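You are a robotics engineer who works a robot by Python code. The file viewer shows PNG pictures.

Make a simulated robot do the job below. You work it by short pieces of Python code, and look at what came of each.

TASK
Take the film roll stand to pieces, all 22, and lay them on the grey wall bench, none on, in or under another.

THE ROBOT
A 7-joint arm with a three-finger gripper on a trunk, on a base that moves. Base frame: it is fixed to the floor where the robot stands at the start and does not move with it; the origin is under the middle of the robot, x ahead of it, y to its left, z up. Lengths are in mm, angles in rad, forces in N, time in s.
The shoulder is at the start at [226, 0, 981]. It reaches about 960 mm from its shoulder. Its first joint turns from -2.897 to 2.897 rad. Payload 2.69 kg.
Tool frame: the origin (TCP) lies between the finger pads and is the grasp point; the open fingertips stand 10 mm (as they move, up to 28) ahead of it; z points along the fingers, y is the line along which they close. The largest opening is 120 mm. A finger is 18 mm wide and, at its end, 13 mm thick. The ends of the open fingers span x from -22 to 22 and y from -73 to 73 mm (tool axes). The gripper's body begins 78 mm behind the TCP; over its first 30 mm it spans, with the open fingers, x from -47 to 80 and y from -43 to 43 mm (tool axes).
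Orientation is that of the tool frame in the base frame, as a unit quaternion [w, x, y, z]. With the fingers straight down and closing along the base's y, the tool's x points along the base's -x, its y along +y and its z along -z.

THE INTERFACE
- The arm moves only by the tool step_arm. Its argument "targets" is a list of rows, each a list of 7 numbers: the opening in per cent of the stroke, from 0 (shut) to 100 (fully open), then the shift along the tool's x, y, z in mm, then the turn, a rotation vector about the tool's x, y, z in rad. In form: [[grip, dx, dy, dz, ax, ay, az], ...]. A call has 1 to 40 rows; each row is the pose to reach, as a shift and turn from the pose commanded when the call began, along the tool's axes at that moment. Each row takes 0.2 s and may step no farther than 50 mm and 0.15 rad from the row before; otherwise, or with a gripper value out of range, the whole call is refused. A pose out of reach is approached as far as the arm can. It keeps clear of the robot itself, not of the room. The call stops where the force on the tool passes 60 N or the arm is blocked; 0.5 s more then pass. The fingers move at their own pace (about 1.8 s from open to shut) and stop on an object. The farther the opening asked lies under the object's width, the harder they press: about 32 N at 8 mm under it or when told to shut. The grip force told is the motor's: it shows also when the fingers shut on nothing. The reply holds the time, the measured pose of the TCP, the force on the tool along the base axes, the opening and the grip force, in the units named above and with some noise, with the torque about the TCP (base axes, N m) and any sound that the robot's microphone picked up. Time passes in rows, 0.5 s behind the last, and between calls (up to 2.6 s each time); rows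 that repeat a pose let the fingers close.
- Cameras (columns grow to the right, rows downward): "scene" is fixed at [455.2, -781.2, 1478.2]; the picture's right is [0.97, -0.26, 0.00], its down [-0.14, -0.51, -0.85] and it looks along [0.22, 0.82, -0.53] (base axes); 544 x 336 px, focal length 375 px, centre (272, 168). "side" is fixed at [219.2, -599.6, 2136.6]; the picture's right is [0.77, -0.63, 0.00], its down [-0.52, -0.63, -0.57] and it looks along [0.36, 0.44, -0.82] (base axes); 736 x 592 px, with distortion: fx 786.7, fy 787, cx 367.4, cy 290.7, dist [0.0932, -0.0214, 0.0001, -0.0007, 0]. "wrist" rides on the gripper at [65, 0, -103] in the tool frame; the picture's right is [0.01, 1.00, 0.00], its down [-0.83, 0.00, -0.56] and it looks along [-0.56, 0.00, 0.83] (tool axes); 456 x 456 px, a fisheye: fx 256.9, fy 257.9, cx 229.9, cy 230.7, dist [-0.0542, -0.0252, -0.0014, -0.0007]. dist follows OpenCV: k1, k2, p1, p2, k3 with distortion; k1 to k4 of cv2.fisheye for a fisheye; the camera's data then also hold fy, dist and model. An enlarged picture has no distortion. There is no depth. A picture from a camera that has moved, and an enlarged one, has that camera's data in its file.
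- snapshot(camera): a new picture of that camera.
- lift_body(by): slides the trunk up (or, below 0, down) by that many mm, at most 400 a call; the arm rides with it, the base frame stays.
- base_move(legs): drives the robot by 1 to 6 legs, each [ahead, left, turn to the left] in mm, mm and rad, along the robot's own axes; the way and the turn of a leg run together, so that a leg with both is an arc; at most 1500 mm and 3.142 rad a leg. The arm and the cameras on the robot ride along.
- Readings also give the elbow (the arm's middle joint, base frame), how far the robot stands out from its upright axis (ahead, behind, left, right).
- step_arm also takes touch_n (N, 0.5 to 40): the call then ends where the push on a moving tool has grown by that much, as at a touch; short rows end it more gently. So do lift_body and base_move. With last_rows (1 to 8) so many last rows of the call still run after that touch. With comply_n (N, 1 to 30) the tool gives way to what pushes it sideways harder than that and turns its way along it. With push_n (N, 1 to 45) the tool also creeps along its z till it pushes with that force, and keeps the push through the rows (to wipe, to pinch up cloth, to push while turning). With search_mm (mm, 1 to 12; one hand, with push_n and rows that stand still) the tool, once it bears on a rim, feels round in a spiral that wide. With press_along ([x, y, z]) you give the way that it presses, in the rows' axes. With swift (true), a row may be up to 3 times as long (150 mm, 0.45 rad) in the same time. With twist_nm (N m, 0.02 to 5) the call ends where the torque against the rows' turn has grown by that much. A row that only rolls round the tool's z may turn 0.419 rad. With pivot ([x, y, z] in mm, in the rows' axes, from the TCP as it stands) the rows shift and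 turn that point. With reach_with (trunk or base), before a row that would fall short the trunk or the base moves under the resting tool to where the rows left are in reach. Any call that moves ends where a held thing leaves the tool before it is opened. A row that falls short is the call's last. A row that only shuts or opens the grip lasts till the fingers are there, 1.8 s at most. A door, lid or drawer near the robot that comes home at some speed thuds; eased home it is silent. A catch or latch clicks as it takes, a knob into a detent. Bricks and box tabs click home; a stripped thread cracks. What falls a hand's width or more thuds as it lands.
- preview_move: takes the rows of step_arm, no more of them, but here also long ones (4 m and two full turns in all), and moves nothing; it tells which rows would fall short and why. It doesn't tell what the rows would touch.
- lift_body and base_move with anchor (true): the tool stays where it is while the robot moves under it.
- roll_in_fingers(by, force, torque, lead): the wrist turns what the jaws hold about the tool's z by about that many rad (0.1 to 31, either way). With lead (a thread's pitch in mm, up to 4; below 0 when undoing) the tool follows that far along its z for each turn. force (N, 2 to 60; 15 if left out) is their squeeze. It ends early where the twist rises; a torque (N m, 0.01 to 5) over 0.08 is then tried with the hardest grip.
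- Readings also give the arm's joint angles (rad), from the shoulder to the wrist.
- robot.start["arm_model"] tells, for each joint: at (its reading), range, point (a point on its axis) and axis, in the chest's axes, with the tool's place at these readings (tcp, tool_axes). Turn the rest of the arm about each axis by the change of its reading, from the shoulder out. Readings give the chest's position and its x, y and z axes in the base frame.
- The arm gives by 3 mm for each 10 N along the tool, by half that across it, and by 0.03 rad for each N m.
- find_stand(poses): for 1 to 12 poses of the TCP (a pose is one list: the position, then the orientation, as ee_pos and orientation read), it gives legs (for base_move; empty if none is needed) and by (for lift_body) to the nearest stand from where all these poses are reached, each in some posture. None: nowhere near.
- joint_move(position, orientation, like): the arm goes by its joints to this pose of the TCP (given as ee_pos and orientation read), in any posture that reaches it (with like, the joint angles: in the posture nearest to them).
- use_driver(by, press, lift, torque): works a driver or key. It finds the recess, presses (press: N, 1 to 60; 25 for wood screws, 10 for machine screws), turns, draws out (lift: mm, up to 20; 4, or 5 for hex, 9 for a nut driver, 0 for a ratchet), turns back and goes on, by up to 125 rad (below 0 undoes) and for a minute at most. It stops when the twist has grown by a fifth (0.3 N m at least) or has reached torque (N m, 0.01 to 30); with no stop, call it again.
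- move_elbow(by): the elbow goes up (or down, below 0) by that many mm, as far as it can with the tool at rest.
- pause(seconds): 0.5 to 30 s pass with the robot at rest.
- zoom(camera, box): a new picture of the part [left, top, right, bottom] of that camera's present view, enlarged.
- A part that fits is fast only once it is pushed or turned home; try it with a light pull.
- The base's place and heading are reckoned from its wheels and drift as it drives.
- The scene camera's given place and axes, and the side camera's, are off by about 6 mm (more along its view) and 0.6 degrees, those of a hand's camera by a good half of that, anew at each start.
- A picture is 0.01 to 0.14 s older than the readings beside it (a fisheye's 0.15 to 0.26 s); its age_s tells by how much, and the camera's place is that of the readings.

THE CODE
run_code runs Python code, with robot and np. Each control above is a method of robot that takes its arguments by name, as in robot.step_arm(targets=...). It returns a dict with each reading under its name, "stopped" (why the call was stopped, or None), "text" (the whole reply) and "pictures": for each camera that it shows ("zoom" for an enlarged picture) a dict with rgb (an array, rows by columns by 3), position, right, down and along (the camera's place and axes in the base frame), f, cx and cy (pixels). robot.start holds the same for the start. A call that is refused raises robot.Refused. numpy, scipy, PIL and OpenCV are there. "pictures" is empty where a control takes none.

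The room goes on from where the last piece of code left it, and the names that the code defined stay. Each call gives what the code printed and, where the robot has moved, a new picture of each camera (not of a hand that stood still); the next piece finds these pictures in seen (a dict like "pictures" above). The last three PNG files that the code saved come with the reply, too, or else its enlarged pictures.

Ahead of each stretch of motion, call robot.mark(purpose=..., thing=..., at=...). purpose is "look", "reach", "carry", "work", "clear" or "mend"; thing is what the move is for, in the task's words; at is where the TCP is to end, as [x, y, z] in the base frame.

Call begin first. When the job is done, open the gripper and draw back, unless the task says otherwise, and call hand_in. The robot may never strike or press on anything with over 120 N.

Request:
begin()

```text
The code runs in /workdir/runs/start0.
clock: 0.0
ee_pos: [353.4, 410.6, 1000.1]
orientation: [0.0, 0.0, 1.0, 0.0]
wrist_force: [-0.4, -0.4, -0.4]
torque: [-0.01, 0.0, -0.04]
gripper_width: 120.2
gripper_force: 0.1
joint angles: [-0.339, 1.805, -1.073, 1.812, -1.197, 1.977, -0.853]
elbow: [544.3, 145.3, 1081.0]
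trunk travel left (down, up): [-558.0, 55.0]
robot x, y, heading: [0.1, -1.0, -0.0]
stands out: [610.0, 306.0, 493.0, 306.0]
chest position: [125.7, 0.7, 980.8]
chest axes: [[1.0, 0.0, 0.0], [0.0, 1.0, 0.0], [0.0, 0.0, 1.0]]
at 0 s; pictures: scene, wrist, side
```

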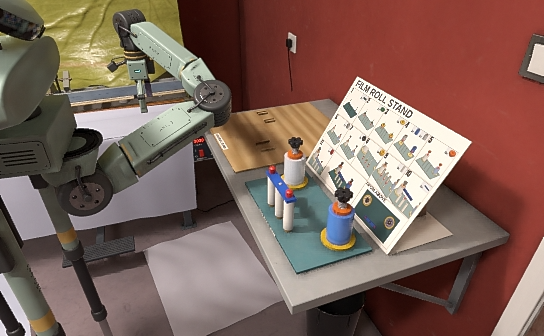

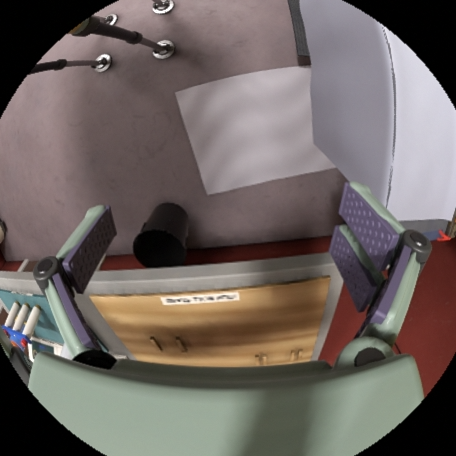

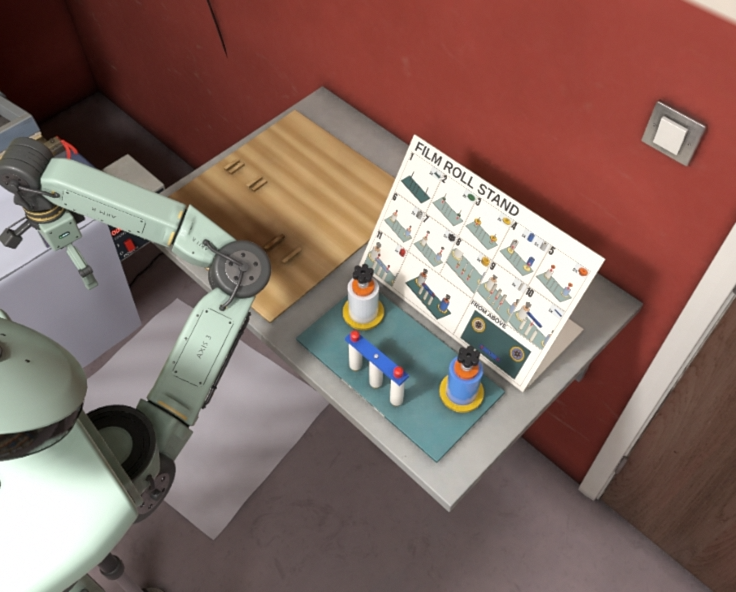

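```python
from PIL import Image
import json
def save(p,name,scale=1):
    im=Image.fromarray(p['rgb'])
    if scale!=1: im=im.resize((int(im.width*scale),int(im.height*scale)),Image.LANCZOS)
    im.save(name)
r=robot.zoom(camera='side',box=[360,125,615,395]); print(r['text']); save(r['pictures']['zoom'],'a.png'); print(r['pictures']['zoom']['rgb'].shape)
r=robot.zoom(camera='side',box=[290,250,510,470]); save(r['pictures']['zoom'],'b.png')
r=robot.zoom(camera='scene',box=[240,125,385,275]); save(r['pictures']['zoom'],'c.png')
print({k:v for k,v in r['pictures']['zoom'].items() if k!='rgb'})
print(robot.start.keys())
print(robot.start['arm_model'])
for c in robot.start['pictures']: print(c,{k:v for k,v in robot.start['pictures'][c].items() if k!='rgb'})
```

```text
2.19 times; it has an f, cx and cy of its own
(589, 736, 3)
{'position': array([ 455.2, -781.2, 1478.2]), 'right': array([ 0.9669, -0.2551,  0.    ]), 'down': array([-0.1353, -0.513 , -0.8476]), 'along': array([ 0.2162,  0.8196, -0.5306]), 'f': 839.2, 'cx': 181.3, 'cy': 96.3, 'age_s': 0.045}
dict_keys(['stopped', 'text', 'clock', 'ee_pos', 'orientation', 'wrist_force', 'torque', 'gripper_width', 'gripper_force', 'joint angles', 'elbow', 'trunk travel left (down, up)', 'robot x, y, heading', 'stands out', 'chest position', 'chest axes', 'pictures', 'arm_model'])
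{'at': [-0.33842, 1.80432, -1.07338, 1.812, -1.1966, 1.97693, -0.85416], 'range': [[-2.86234, 2.86234], [-1.15192, 2.16421], [-2.56563, 2.56563], [0.03491, 2.56563], [-2.86234, 2.86234], [-2.00713, 2.00713], [-3.00197, 3.00197]], 'point': [[100.0, 0.0, 100.0], [100.0, 0.0, 0.0], [199.1, 34.9, 25.0], [416.4, 144.2, 99.7], [375.0, 241.7, 157.1], [227.2, 411.1, 253.9], [227.1, 411.2, 183.9]], 'axis': [[0.0, 0.0, -1.0], [0.3319, -0.9433, 0.0], [0.9177, 0.3229, 0.2315], [-0.0335, -0.5177, 0.8549], [-0.6037, 0.6922, 0.3955], [-0.7536, -0.6573, 0.0001], [-0.0004, 0.0003, -1.0]], 'slides': [False, False, False, False, False, False, False], 'tcp': [227.1, 411.2, 18.5], 'tool_axes': [[-1.0, -0.0005, 0.0004], [-0.0005, 1.0, 0.0003], [-0.0004, 0.0003, -1.0]]}
scene {'position': array([ 455.2, -781.2, 1478.2]), 'right': array([ 0.9669, -0.2551,  0.    ]), 'down': array([-0.1353, -0.513 , -0.8476]), 'along': array([ 0.2162,  0.8196, -0.5306]), 'f': 374.6, 'cx': 272.0, 'cy': 168.0, 'age_s': 0.045}
wrist {'position': array([ 289.7,  410.5, 1101.6]), 'right': array([-0.0047,  1.    ,  0.    ]), 'down': array([0.8318, 0.0039, 0.555 ]), 'along': array([ 0.555 ,  0.0026, -0.8318]), 'f': 256.9, 'cx': 229.9, 'cy': 230.7, 'fy': 257.9, 'dist': array([-0.0542, -0.0252, -0.0014, -0.0007]), 'model': 'fisheye', 'age_s': 0.205}
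side {'position': array([ 219.2, -599.6, 2136.6]), 'right': array([ 0.7738, -0.6335,  0.    ]), 'down': array([-0.5192, -0.6342, -0.573 ]), 'along': array([ 0.363 ,  0.4433, -0.8196]), 'f': 786.7, 'cx': 367.4, 'cy': 290.7, 'fy': 787.0, 'dist': array([ 0.0932, -0.0214,  0.0001, -0.0007,  0.    ]), 'model': 'radial', 'age_s': 0.028}
at 0 s; pictures: a.png, b.png, c.png
```

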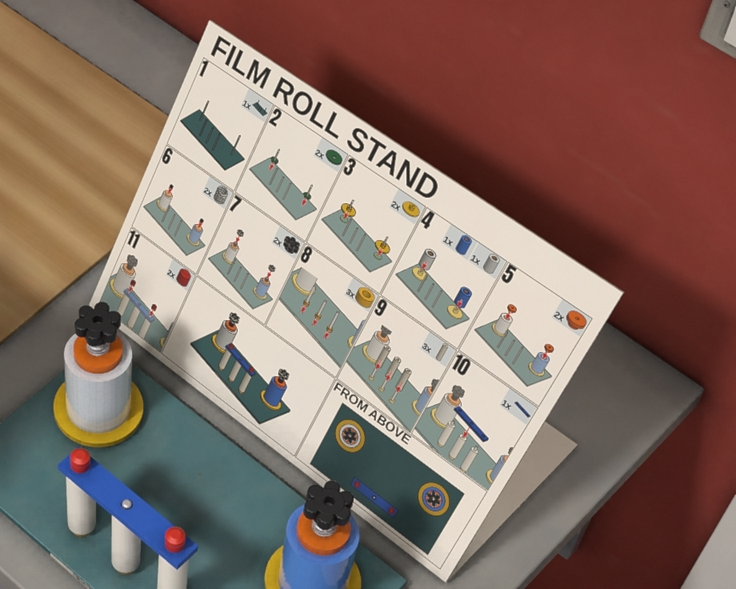

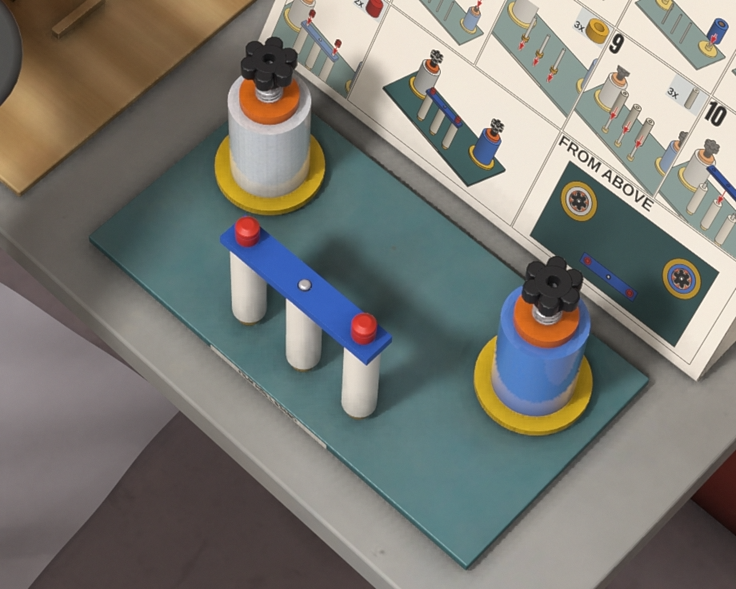

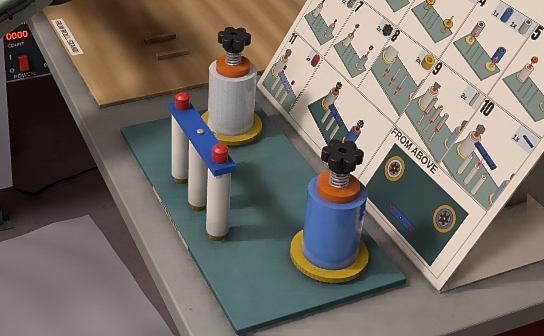

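```python
def Z(cam,box,name,scale=1):
    r=robot.zoom(camera=cam,box=box); p=r['pictures']['zoom']; save(p,name,scale); return p
Z('side',[390,140,510,240],'a.png',1.5)
Z('side',[480,190,600,290],'b.png',1.5)
Z('side',[360,200,480,300],'c.png',1.5)
```

```text
at 0 s; pictures: a.png, b.png, c.png
```

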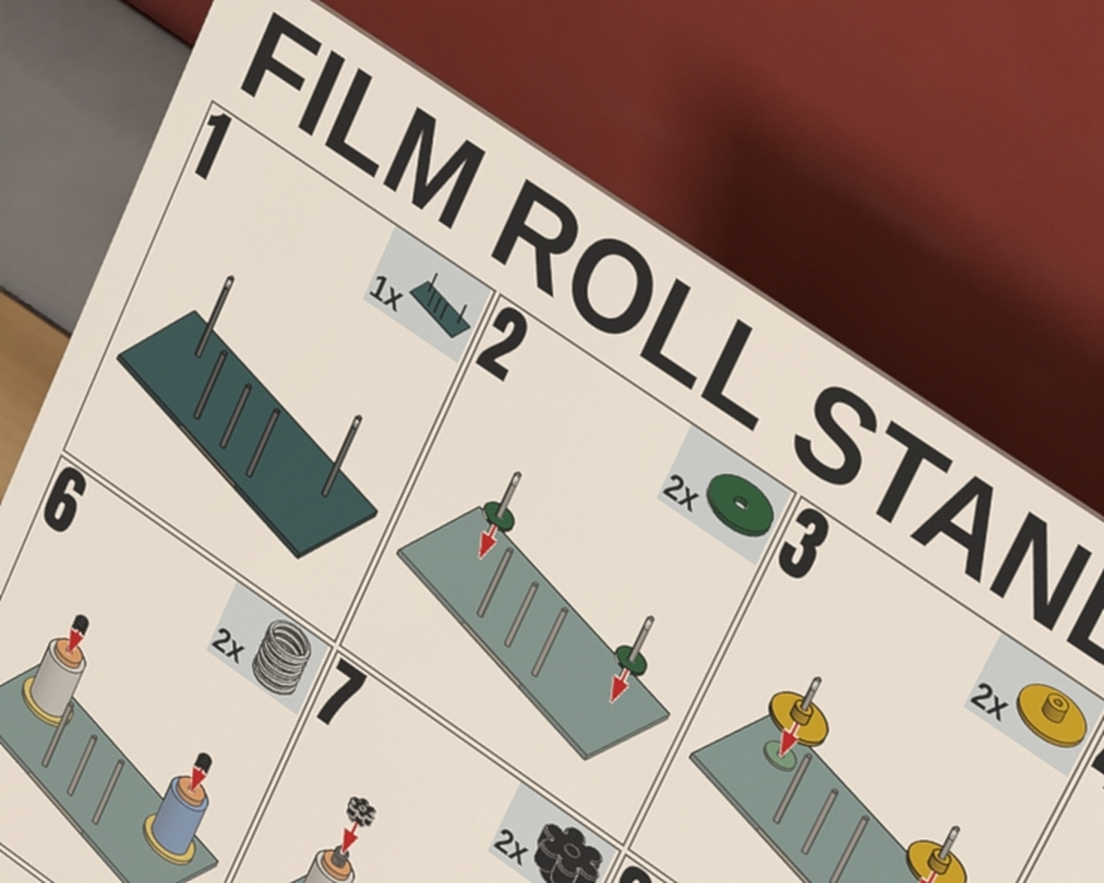

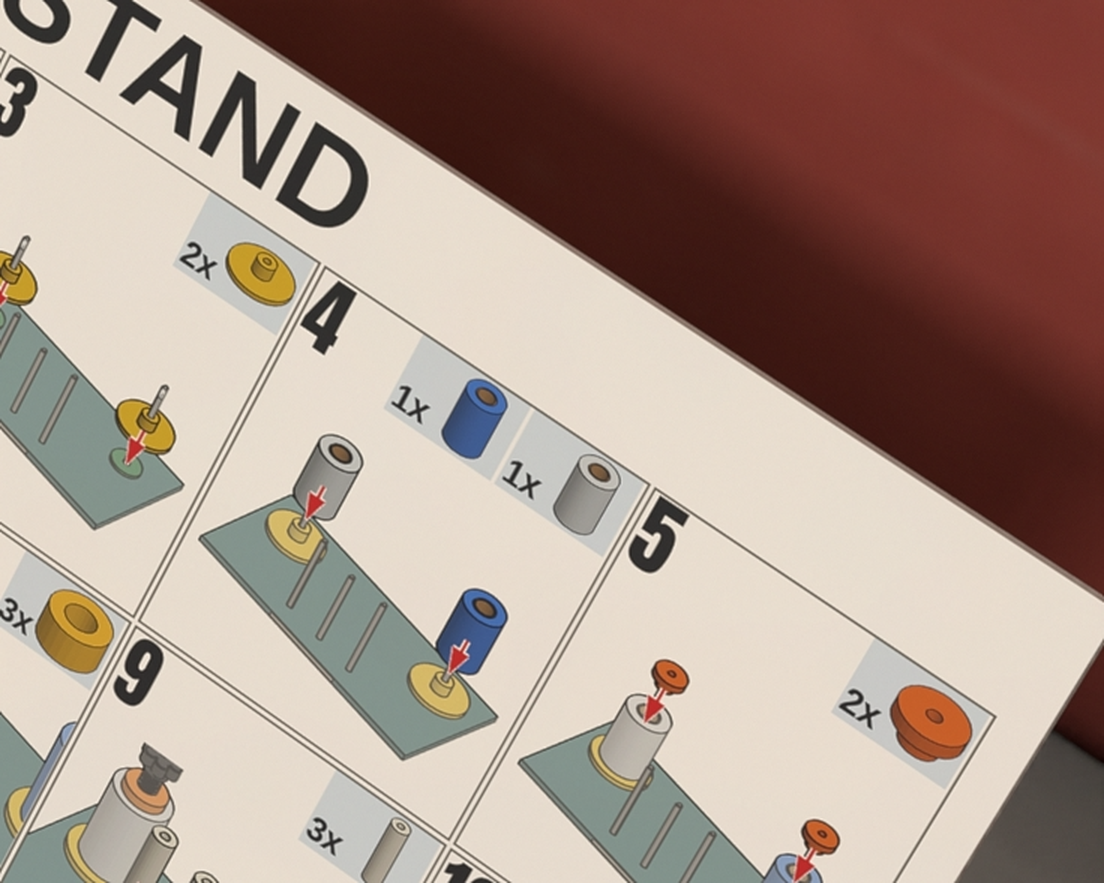

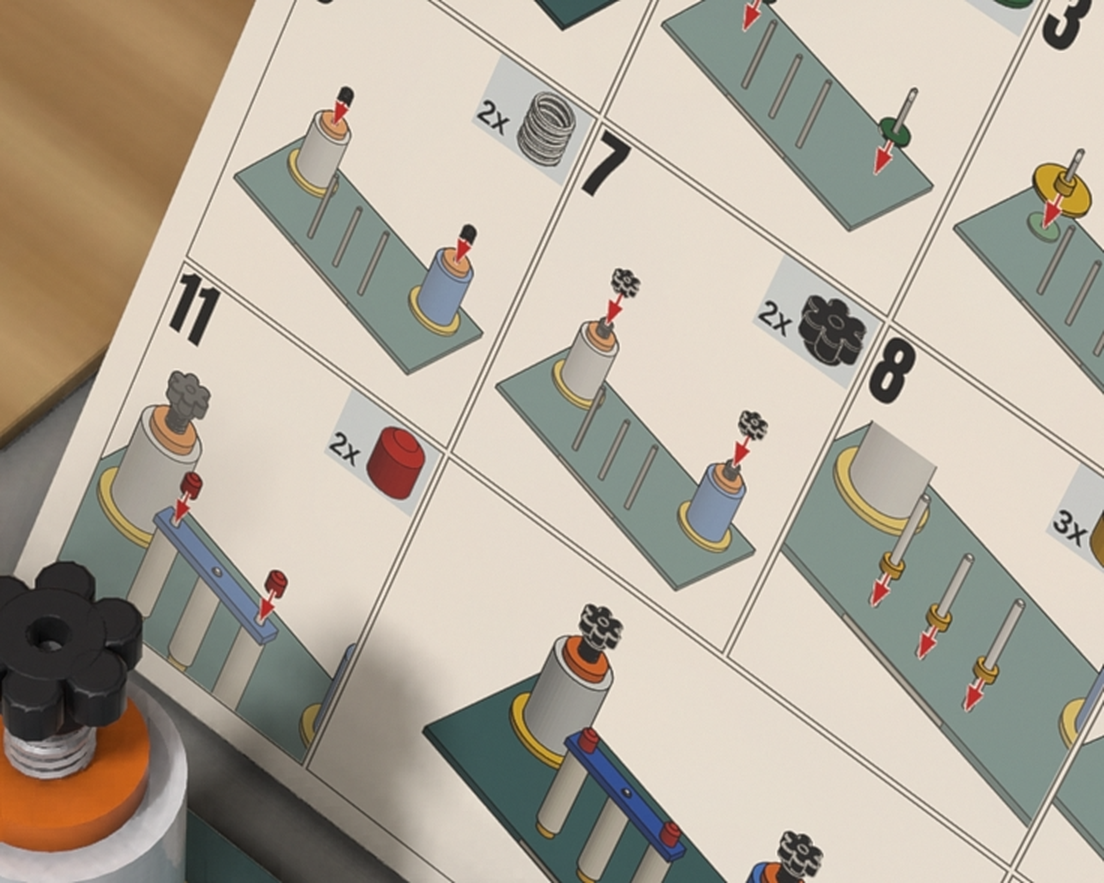

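```python
Z('side',[440,245,560,345],'a.png',1.5)
Z('side',[440,295,560,395],'b.png',1.5)
Z('scene',[310,75,480,255],'c.png',2)
```

```text
at 0 s; pictures: a.png, b.png, c.png
```

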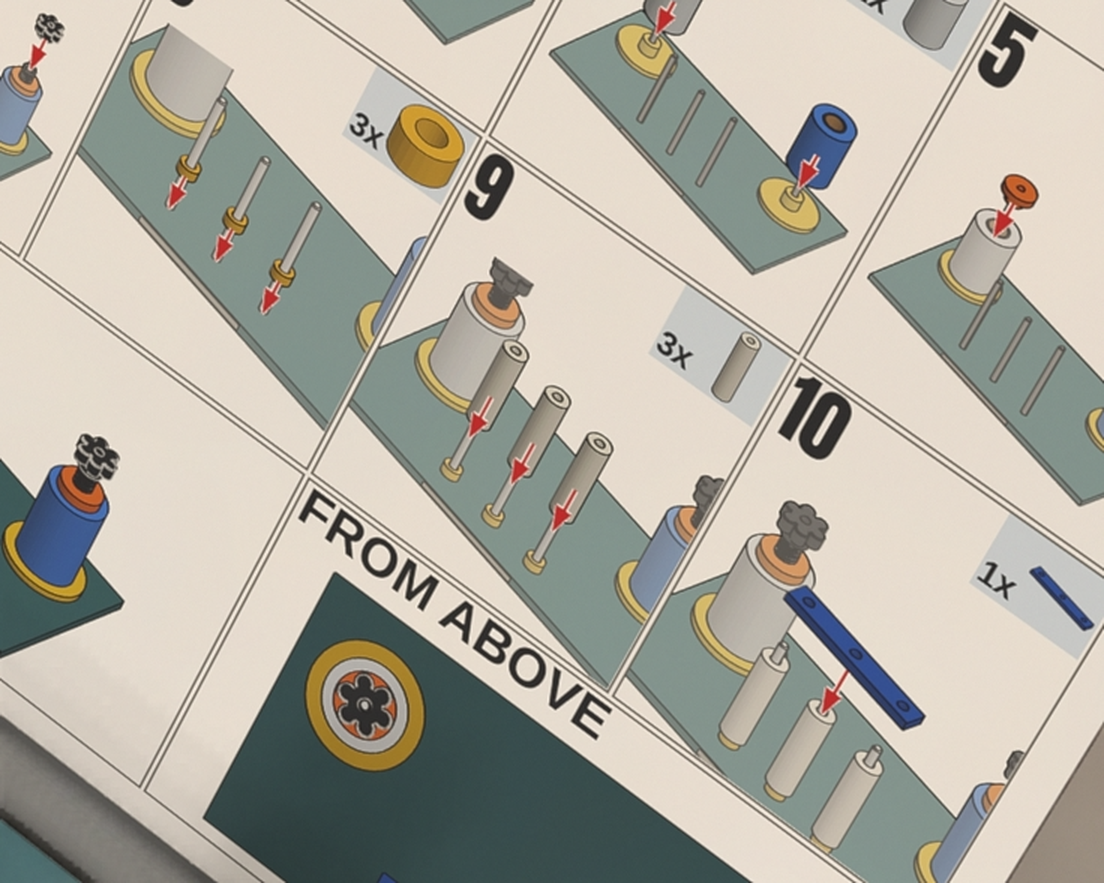

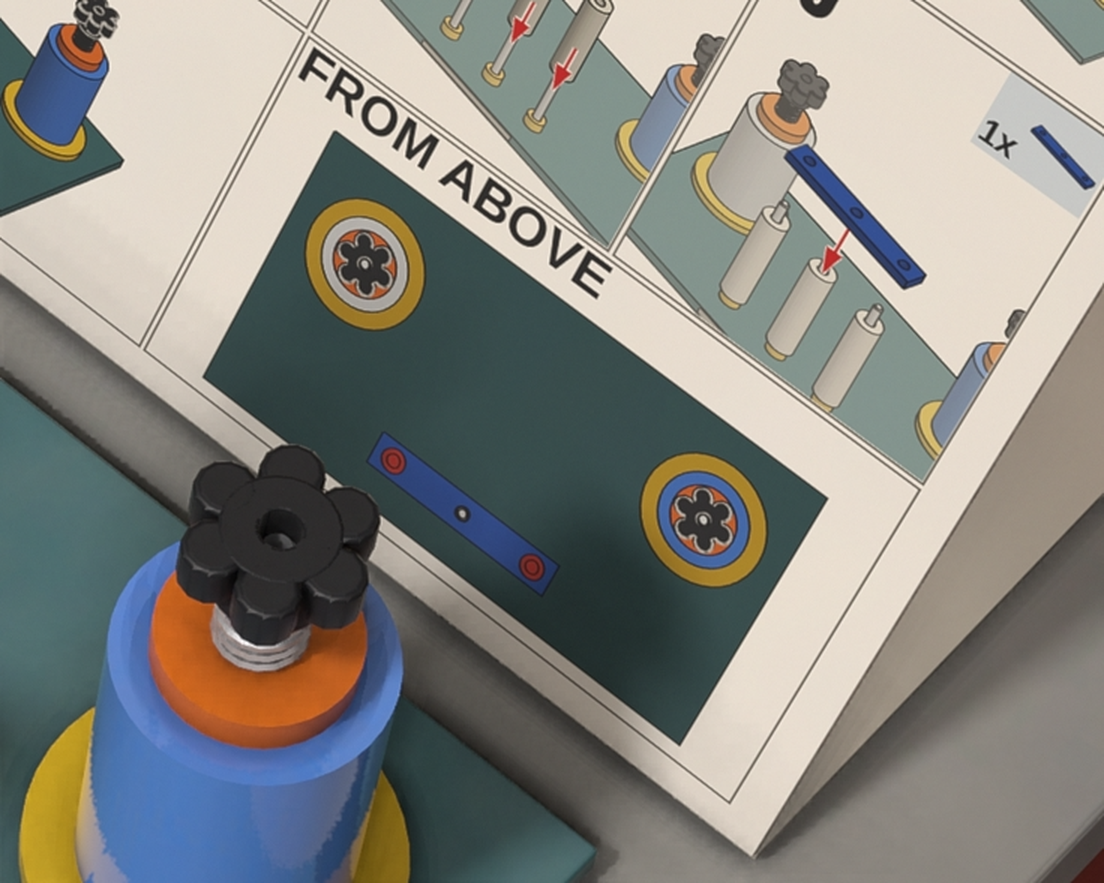

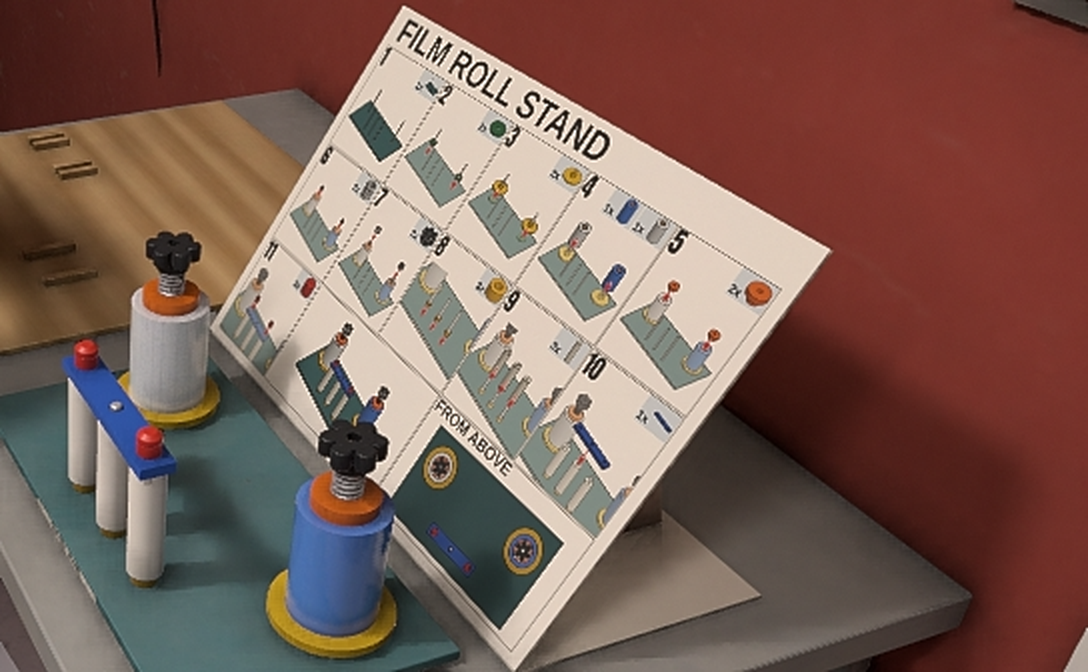

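```python
pA=Z('side',[150,70,420,340],'a.png',1.5)
pB=Z('scene',[190,85,350,185],'b.png',2)
pC=Z('scene',[230,170,520,336],'c.png',2)
for p in (pA,pB,pC): print({k:v for k,v in p.items() if k!='rgb'},p['rgb'].shape)
```

```text
{'position': array([ 219.2, -599.6, 2136.6]), 'right': array([ 0.7738, -0.6335,  0.    ]), 'down': array([-0.5192, -0.6342, -0.573 ]), 'along': array([ 0.363 ,  0.4433, -0.8196]), 'f': 1726.2, 'cx': 546.9, 'cy': 480.5, 'age_s': 0.028} (589, 736, 3)
{'position': array([ 455.2, -781.2, 1478.2]), 'right': array([ 0.9669, -0.2551,  0.    ]), 'down': array([-0.1353, -0.513 , -0.8476]), 'along': array([ 0.2162,  0.8196, -0.5306]), 'f': 1258.8, 'cx': 278.7, 'cy': 278.9, 'age_s': 0.045} (336, 544, 3)
{'position': array([ 455.2, -781.2, 1478.2]), 'right': array([ 0.9669, -0.2551,  0.    ]), 'down': array([-0.1353, -0.513 , -0.8476]), 'along': array([ 0.2162,  0.8196, -0.5306]), 'f': 702.8, 'cx': 78.8, 'cy': 20.9, 'age_s': 0.045} (336, 544, 3)
at 0 s; pictures: a.png, b.png, c.png
```

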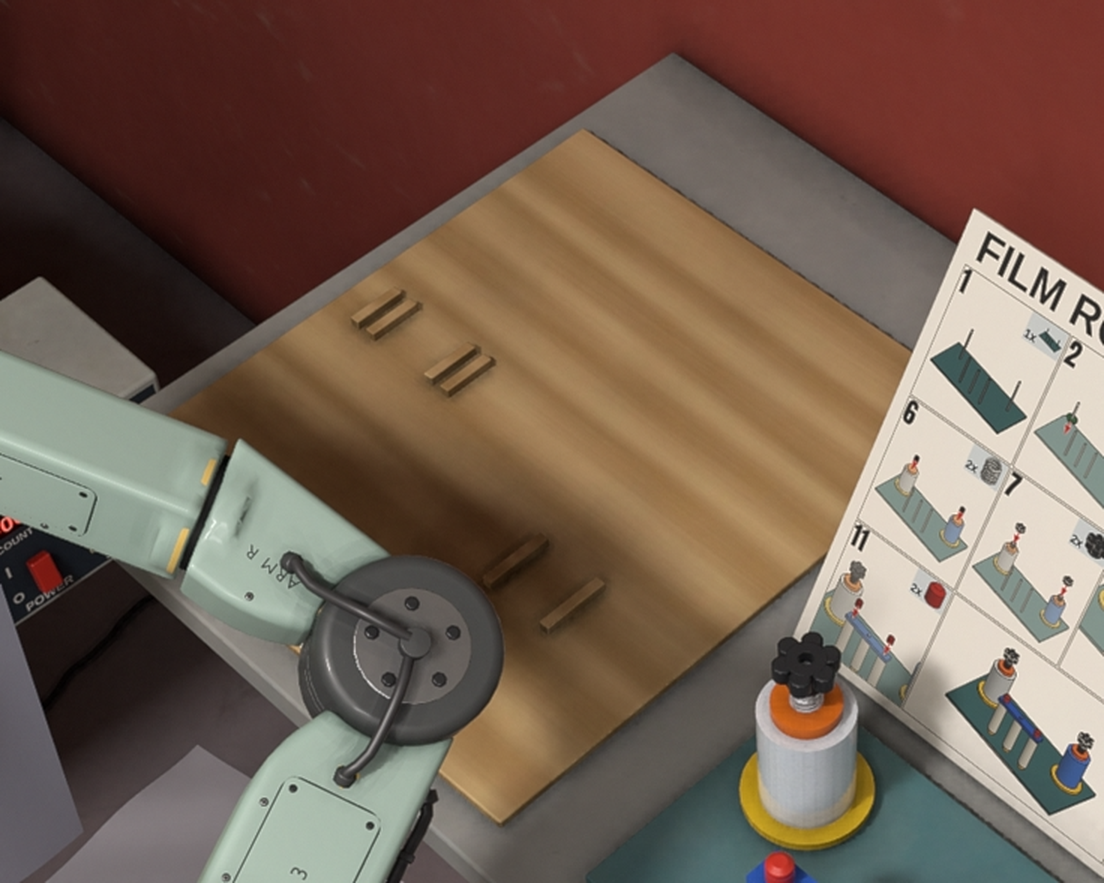

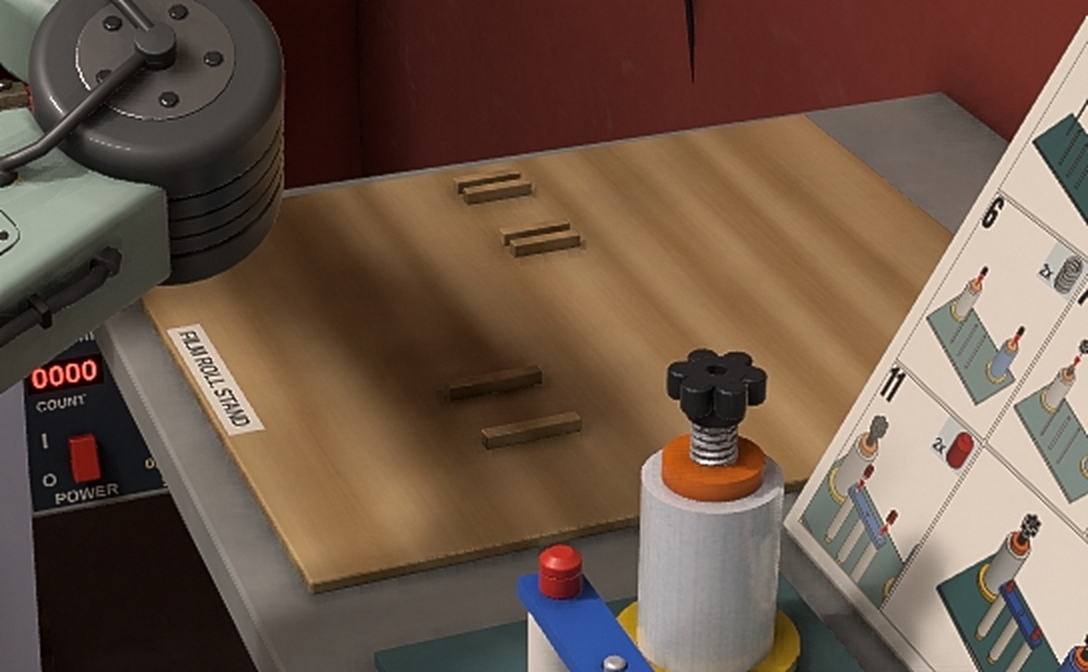

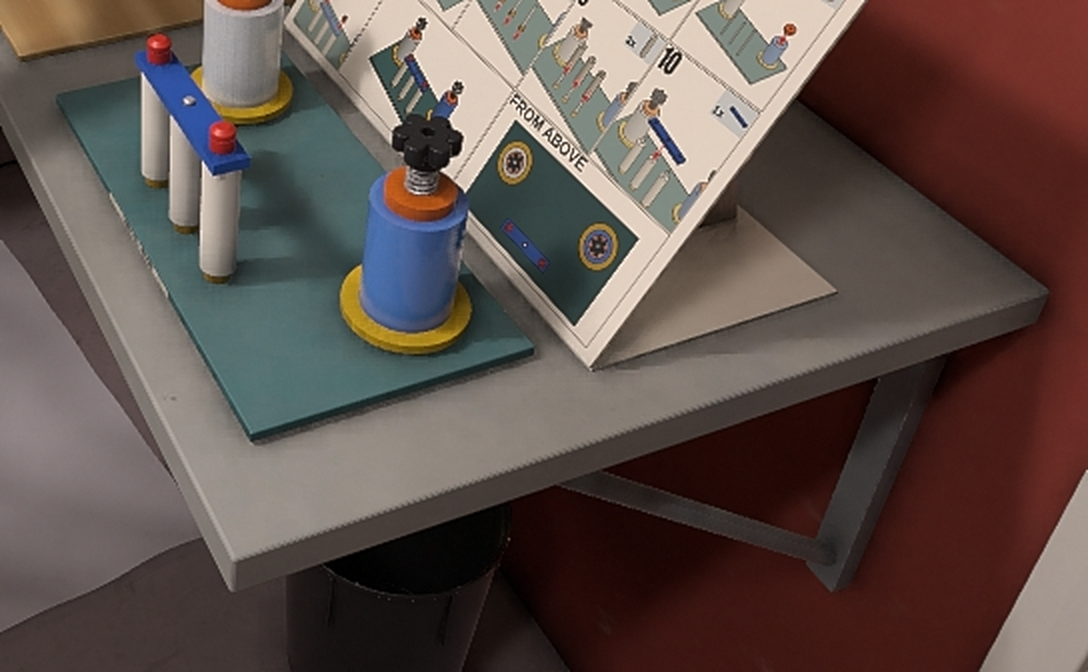

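```python
import cv2
from scipy.spatial.transform import Rotation as Rot
from scipy.optimize import least_squares
np.set_printoptions(precision=2,suppress=True,linewidth=160)
def camR(p):
    M=np.array([p['right'],p['down'],p['along']],float)
    U,_,Vt=np.linalg.svd(M); return U@Vt
def raycam(p,u,v):
    fx=p['f']; fy=p.get('fy',fx)
    x=(u-p['cx'])/fx; y=(v-p['cy'])/fy
    m=p.get('model')
    if m=='fisheye':
        td=np.hypot(x,y); k=p['dist']; t=td
        for _ in range(30):
            t=t-(t*(1+k[0]*t**2+k[1]*t**4+k[2]*t**6+k[3]*t**8)-td)/(1+3*k[0]*t**2+5*k[1]*t**4+7*k[2]*t**6+9*k[3]*t**8)
        s=np.sin(t)/max(td,1e-9); d=np.array([x*s,y*s,np.cos(t)])
    elif m=='radial':
        q=cv2.undistortPoints(np.array([[[x,y]]],float),np.eye(3),np.array(p['dist'],float))[0,0]; d=np.array([q[0],q[1],1])
    else: d=np.array([x,y,1.])
    return d/np.linalg.norm(d)
def ray(p,u,v): return np.array(p['position'],float), camR(p).T@raycam(p,u,v)
def proj(p,X):
    X=np.atleast_2d(np.array(X,float)); c=(X-np.array(p['position']))@camR(p).T
    fx=p['f']; fy=p.get('fy',fx); m=p.get('model')
    if m=='fisheye':
        r=np.hypot(c[:,0],c[:,1]); t=np.arctan2(r,c[:,2]); k=p['dist']; td=t*(1+k[0]*t**2+k[1]*t**4+k[2]*t**6+k[3]*t**8)
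        x=c[:,0]/np.maximum(r,1e-9)*td; y=c[:,1]/np.maximum(r,1e-9)*td
    else:
        x=c[:,0]/c[:,2]; y=c[:,1]/c[:,2]
        if m=='radial':
            k=p['dist']; r2=x*x+y*y; g=1+k[0]*r2+k[1]*r2**2+k[4]*r2**3
            x,y=x*g+2*k[2]*x*y+k[3]*(r2+2*x*x), y*g+k[2]*(r2+2*y*y)+2*k[3]*x*y
    o=np.c_[x*fx+p['cx'],y*fy+p['cy']]
    return o[0] if len(o)==1 else o
def onz(p,u,v,z):
    o,d=ray(p,u,v); return o+d*(z-o[2])/d[2]
def tri(rays):
    A=np.zeros((3,3)); b=np.zeros(3)
    for o,d in rays:
        M=np.eye(3)-np.outer(d,d); A+=M; b+=M@o
    X=np.linalg.solve(A,b)
    return X,[round(float(np.linalg.norm(np.cross(X-o,d))),2) for o,d in rays]
S1=Z('side',[290,250,510,470],'a.png',2)
C1=Z('scene',[240,130,380,280],'b.png',3)
S2=Z('side',[400,270,660,520],'c.png',1.5)
```

```text
at 0 s; pictures: a.png, b.png, c.png
```

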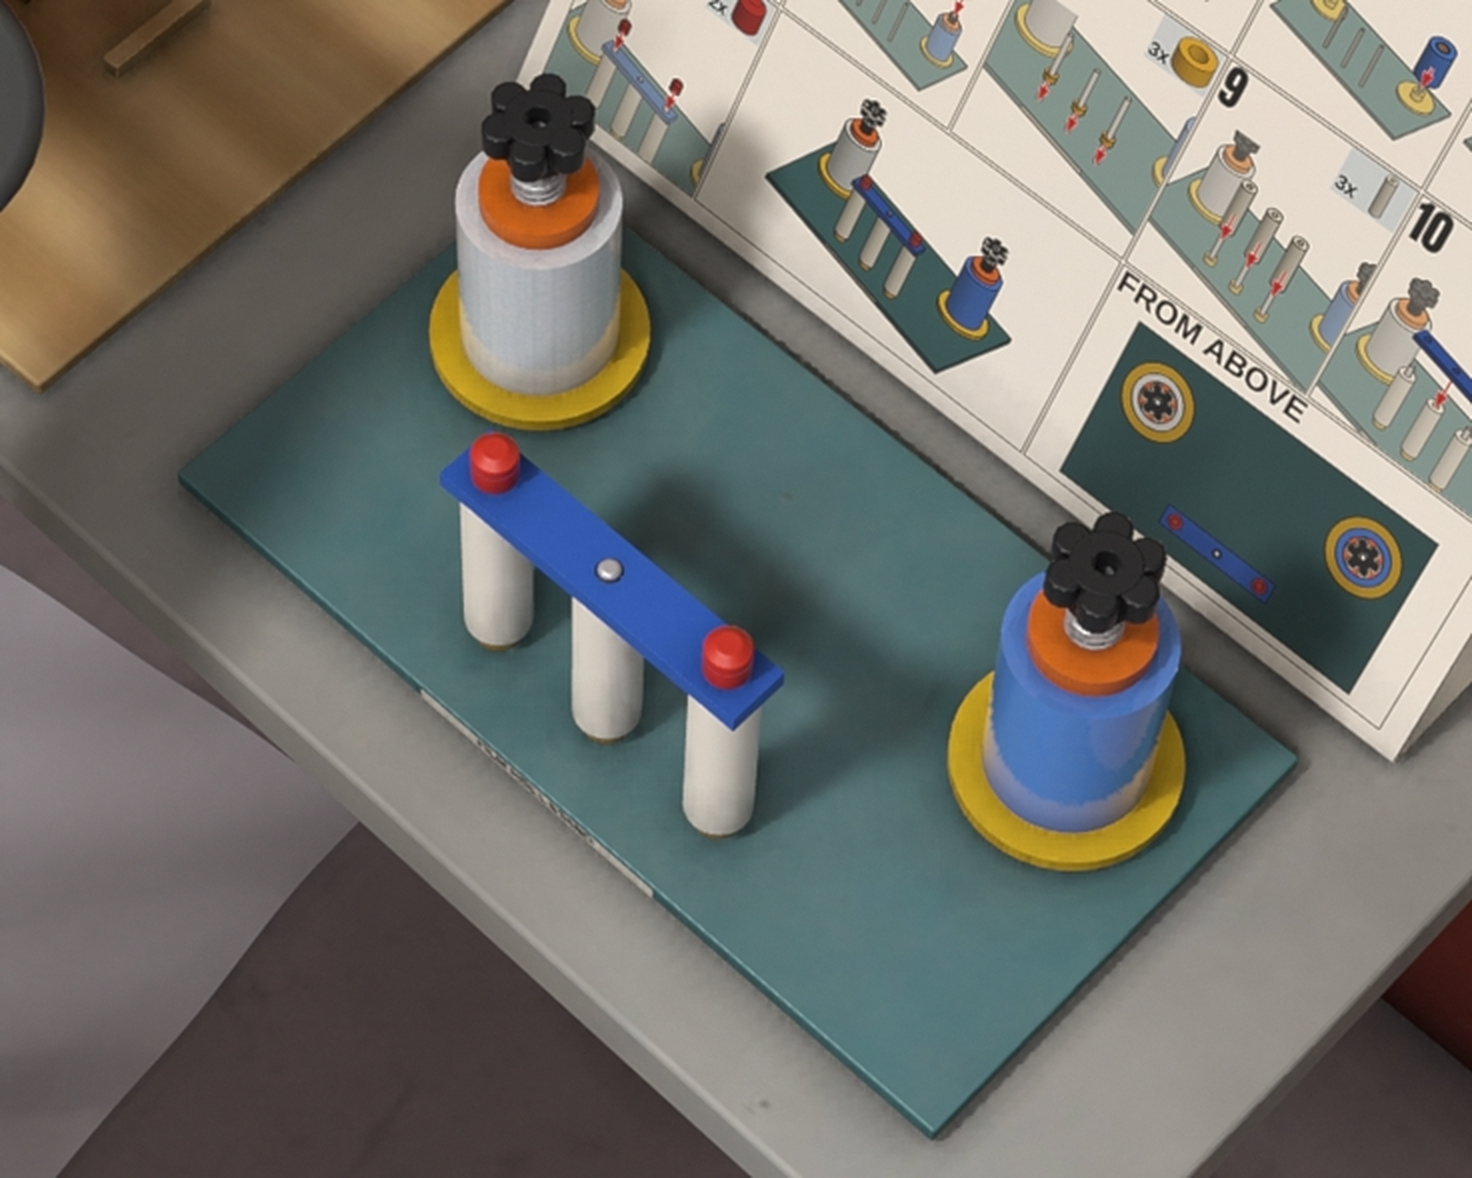

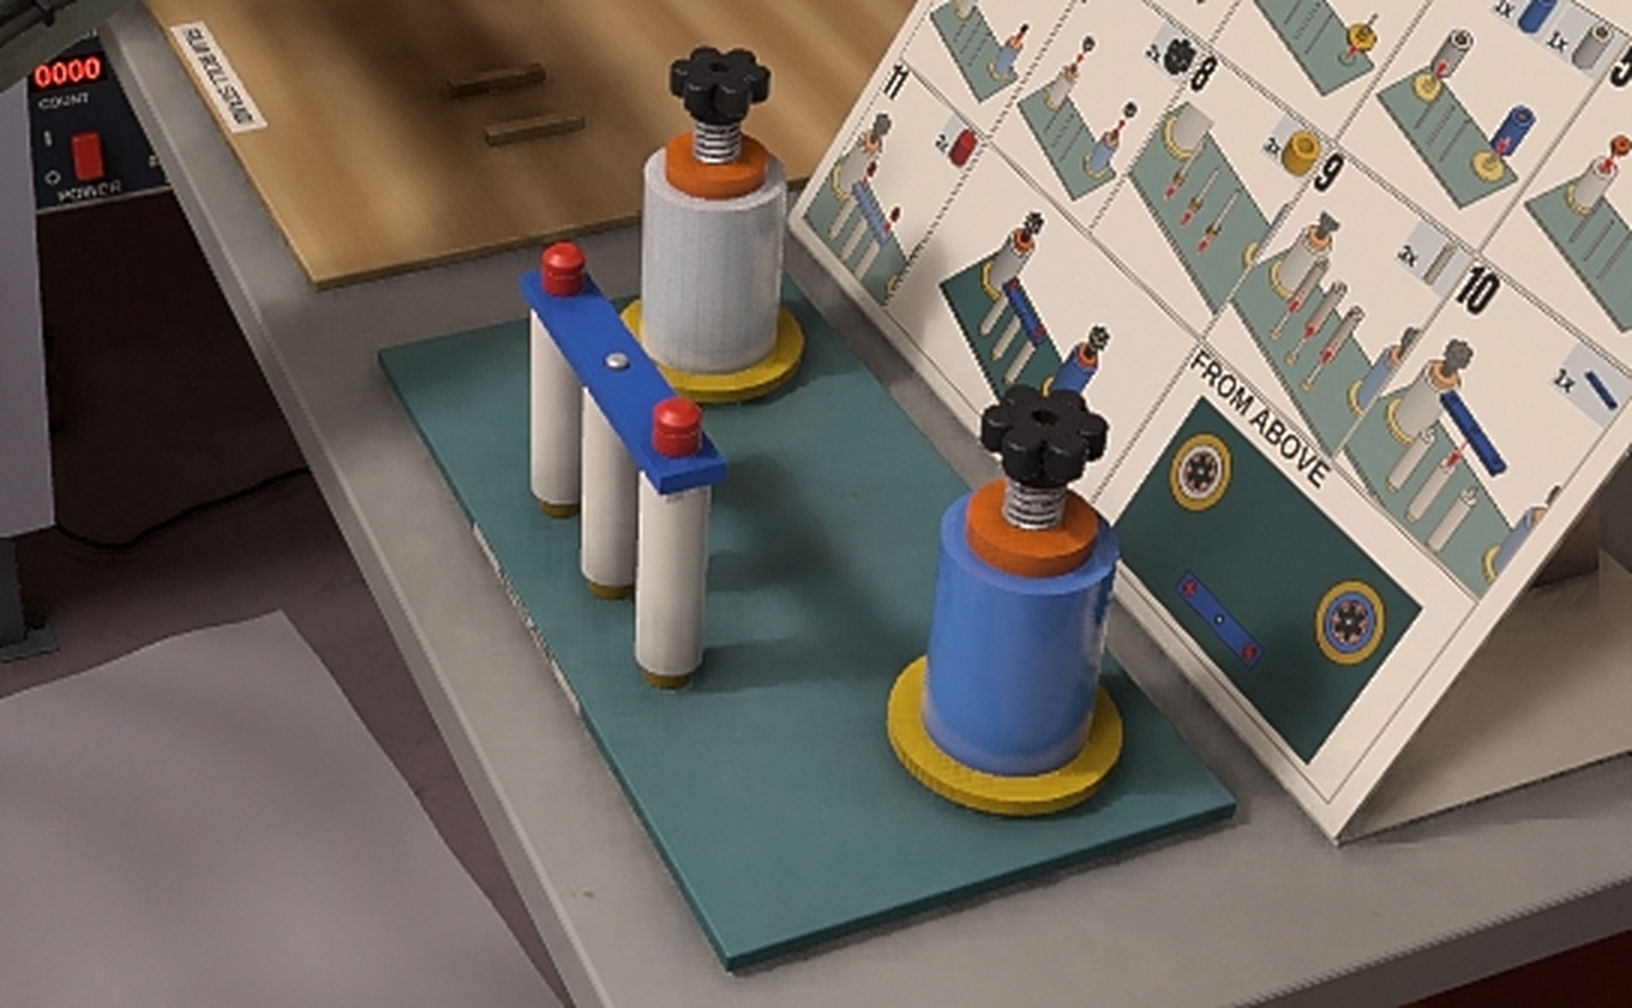

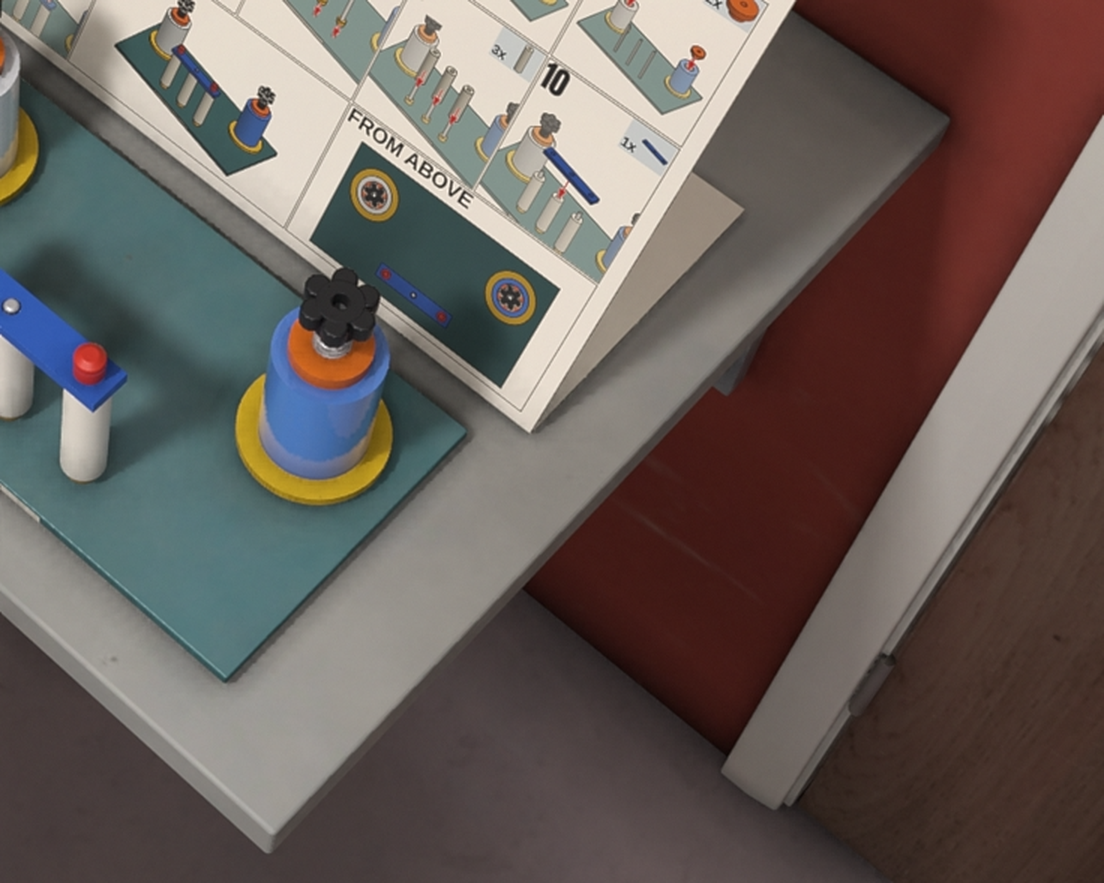

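```python
def R_(p,s,u,v): return ray(p,(u+.5)/s-.5,(v+.5)/s-.5)
pts={
'knobL':((538,118),(719,68)),'knobR':((1106,564),(1045,416)),
'capL':((494,452),(563,252)),'capR':((728,646),(677,409)),'pinM':((609,568),(617,359)),
'plate_nl':((180,475),(378,354)),'plate_nr':((933,1130),(728,960)),'plate_fr':((1296,758),(1235,803)),
'board_nr':((40,386),(316,283)),'sheet_br':((1394,760),(1338,842)),'speck':((762,1104),(587,893)),
'bar_a':((441,477),(521,277)),'bar_b':((733,718),(662,478)),'bar_c':((782,672),(725,462)),
'above_tl':((1140,323),(1202,396)),'above_tr':((1437,545),(1423,608)),'above_br':((1349,692),(1310,764)),
}
P={}
for k,(a,b) in pts.items():
    X,e=tri([R_(S1,2,*a),R_(C1,3,*b)]); P[k]=X; print(k,X,e)
for k,a,b in [('bench_nr',R_(S2,1.5,270,838),R_(pC,2,234,563)),('bench_fr',R_(S2,1.5,948,118),R_(pC,2,1046,291)),('bench_fl',R_(pA,1.5,673,54),R_(pB,2,939,93)),
  ('board_fl',R_(pA,1.5,585,129),R_(pB,2,803,114)),('foot_fr',R_(S2,1.5,744,210),R_(pC,2,836,291))]:
    X,e=tri([a,b]); P[k]=X; print(k,X,e)
sc=robot.start['pictures']['scene']; sd=robot.start['pictures']['side']
for k,a,b in [('sheet_tl',(415,135),(358,76)),('sheet_tr',(604,261),(472,141))]:
    X,e=tri([ray(sd,*a),ray(sc,*b)]); P[k]=X; print(k,X,e)
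```

```text
knobL [ 733.39   39.2  1022.65] [1.24, 1.24]
knobR [ 763.97 -198.84 1016.81] [1.5, 1.5]
capL [ 650.13  -40.6  1000.18] [0.98, 0.98]
capR [ 662.95 -139.15  996.91] [0.82, 0.82]
pinM [656.79 -89.43 984.98] [0.77, 0.77]
plate_nl [602.05  76.07 887.79] [0.27, 0.27]
plate_nr [ 645.44 -263.93  876.16] [0.2, 0.2]
plate_fr [ 828.41 -243.47  877.58] [1.0, 1.0]
board_nr [586.29 136.9  887.53] [0.72, 0.72]
sheet_br [ 856.38 -263.16  871.55] [1.17, 1.17]
speck [ 611.12 -221.69  871.68] [0.16, 0.16]
bar_a [637.11 -29.62 984.84] [1.09, 1.09]
bar_b [ 654.18 -152.55  980.11] [0.79, 0.79]
bar_c [ 676.4  -150.17  980.61] [0.94, 0.94]
above_tl [ 872.09 -112.59  946.15] [1.58, 1.58]
above_tr [ 889.17 -235.76  942.23] [1.82, 1.82]
above_br [ 857.04 -239.02  884.05] [1.38, 1.38]
bench_nr [ 613.59 -332.41  862.31] [0.78, 0.78]
bench_fr [1173.   -272.35  868.52] [1.34, 1.34]
bench_fl [1060.56  591.84  891.35] [2.29, 2.29]
board_fl [959.87 560.56 900.2 ] [1.94, 1.94]
foot_fr [1038.58 -243.05  873.74] [1.32, 1.32]
sheet_tl [ 945.66  148.38 1139.39] [3.47, 3.47]
sheet_tr [ 995.27 -251.6  1132.78] [4.33, 4.33]
at 0 s; pictures: none, as the robot has not moved
```

```python
def montage(ps,name,h=560):
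    ims=[Image.fromarray(p['rgb']) for p in ps]; ims=[i.resize((int(i.width*h/i.height),h),Image.LANCZOS) for i in ims]
    W=sum(i.width for i in ims); M=Image.new('RGB',(W,h)); x=0
    for i in ims: M.paste(i,(x,0)); x+=i.width
    M.save(name)
def Zp(cam,box): return robot.zoom(camera=cam,box=box)['pictures']['zoom']
montage([Zp('side',[400,165,440,205]),Zp('side',[462,208,502,248])],'a.png')
montage([Zp('scene',[325,183,361,219]),Zp('scene',[278,134,314,170])],'b.png',480)
montage([Zp('scene',[262,160,302,204]),Zp('side',[340,325,414,399])],'c.png',520)
```

```text
at 0 s; pictures: a.png, b.png, c.png
```

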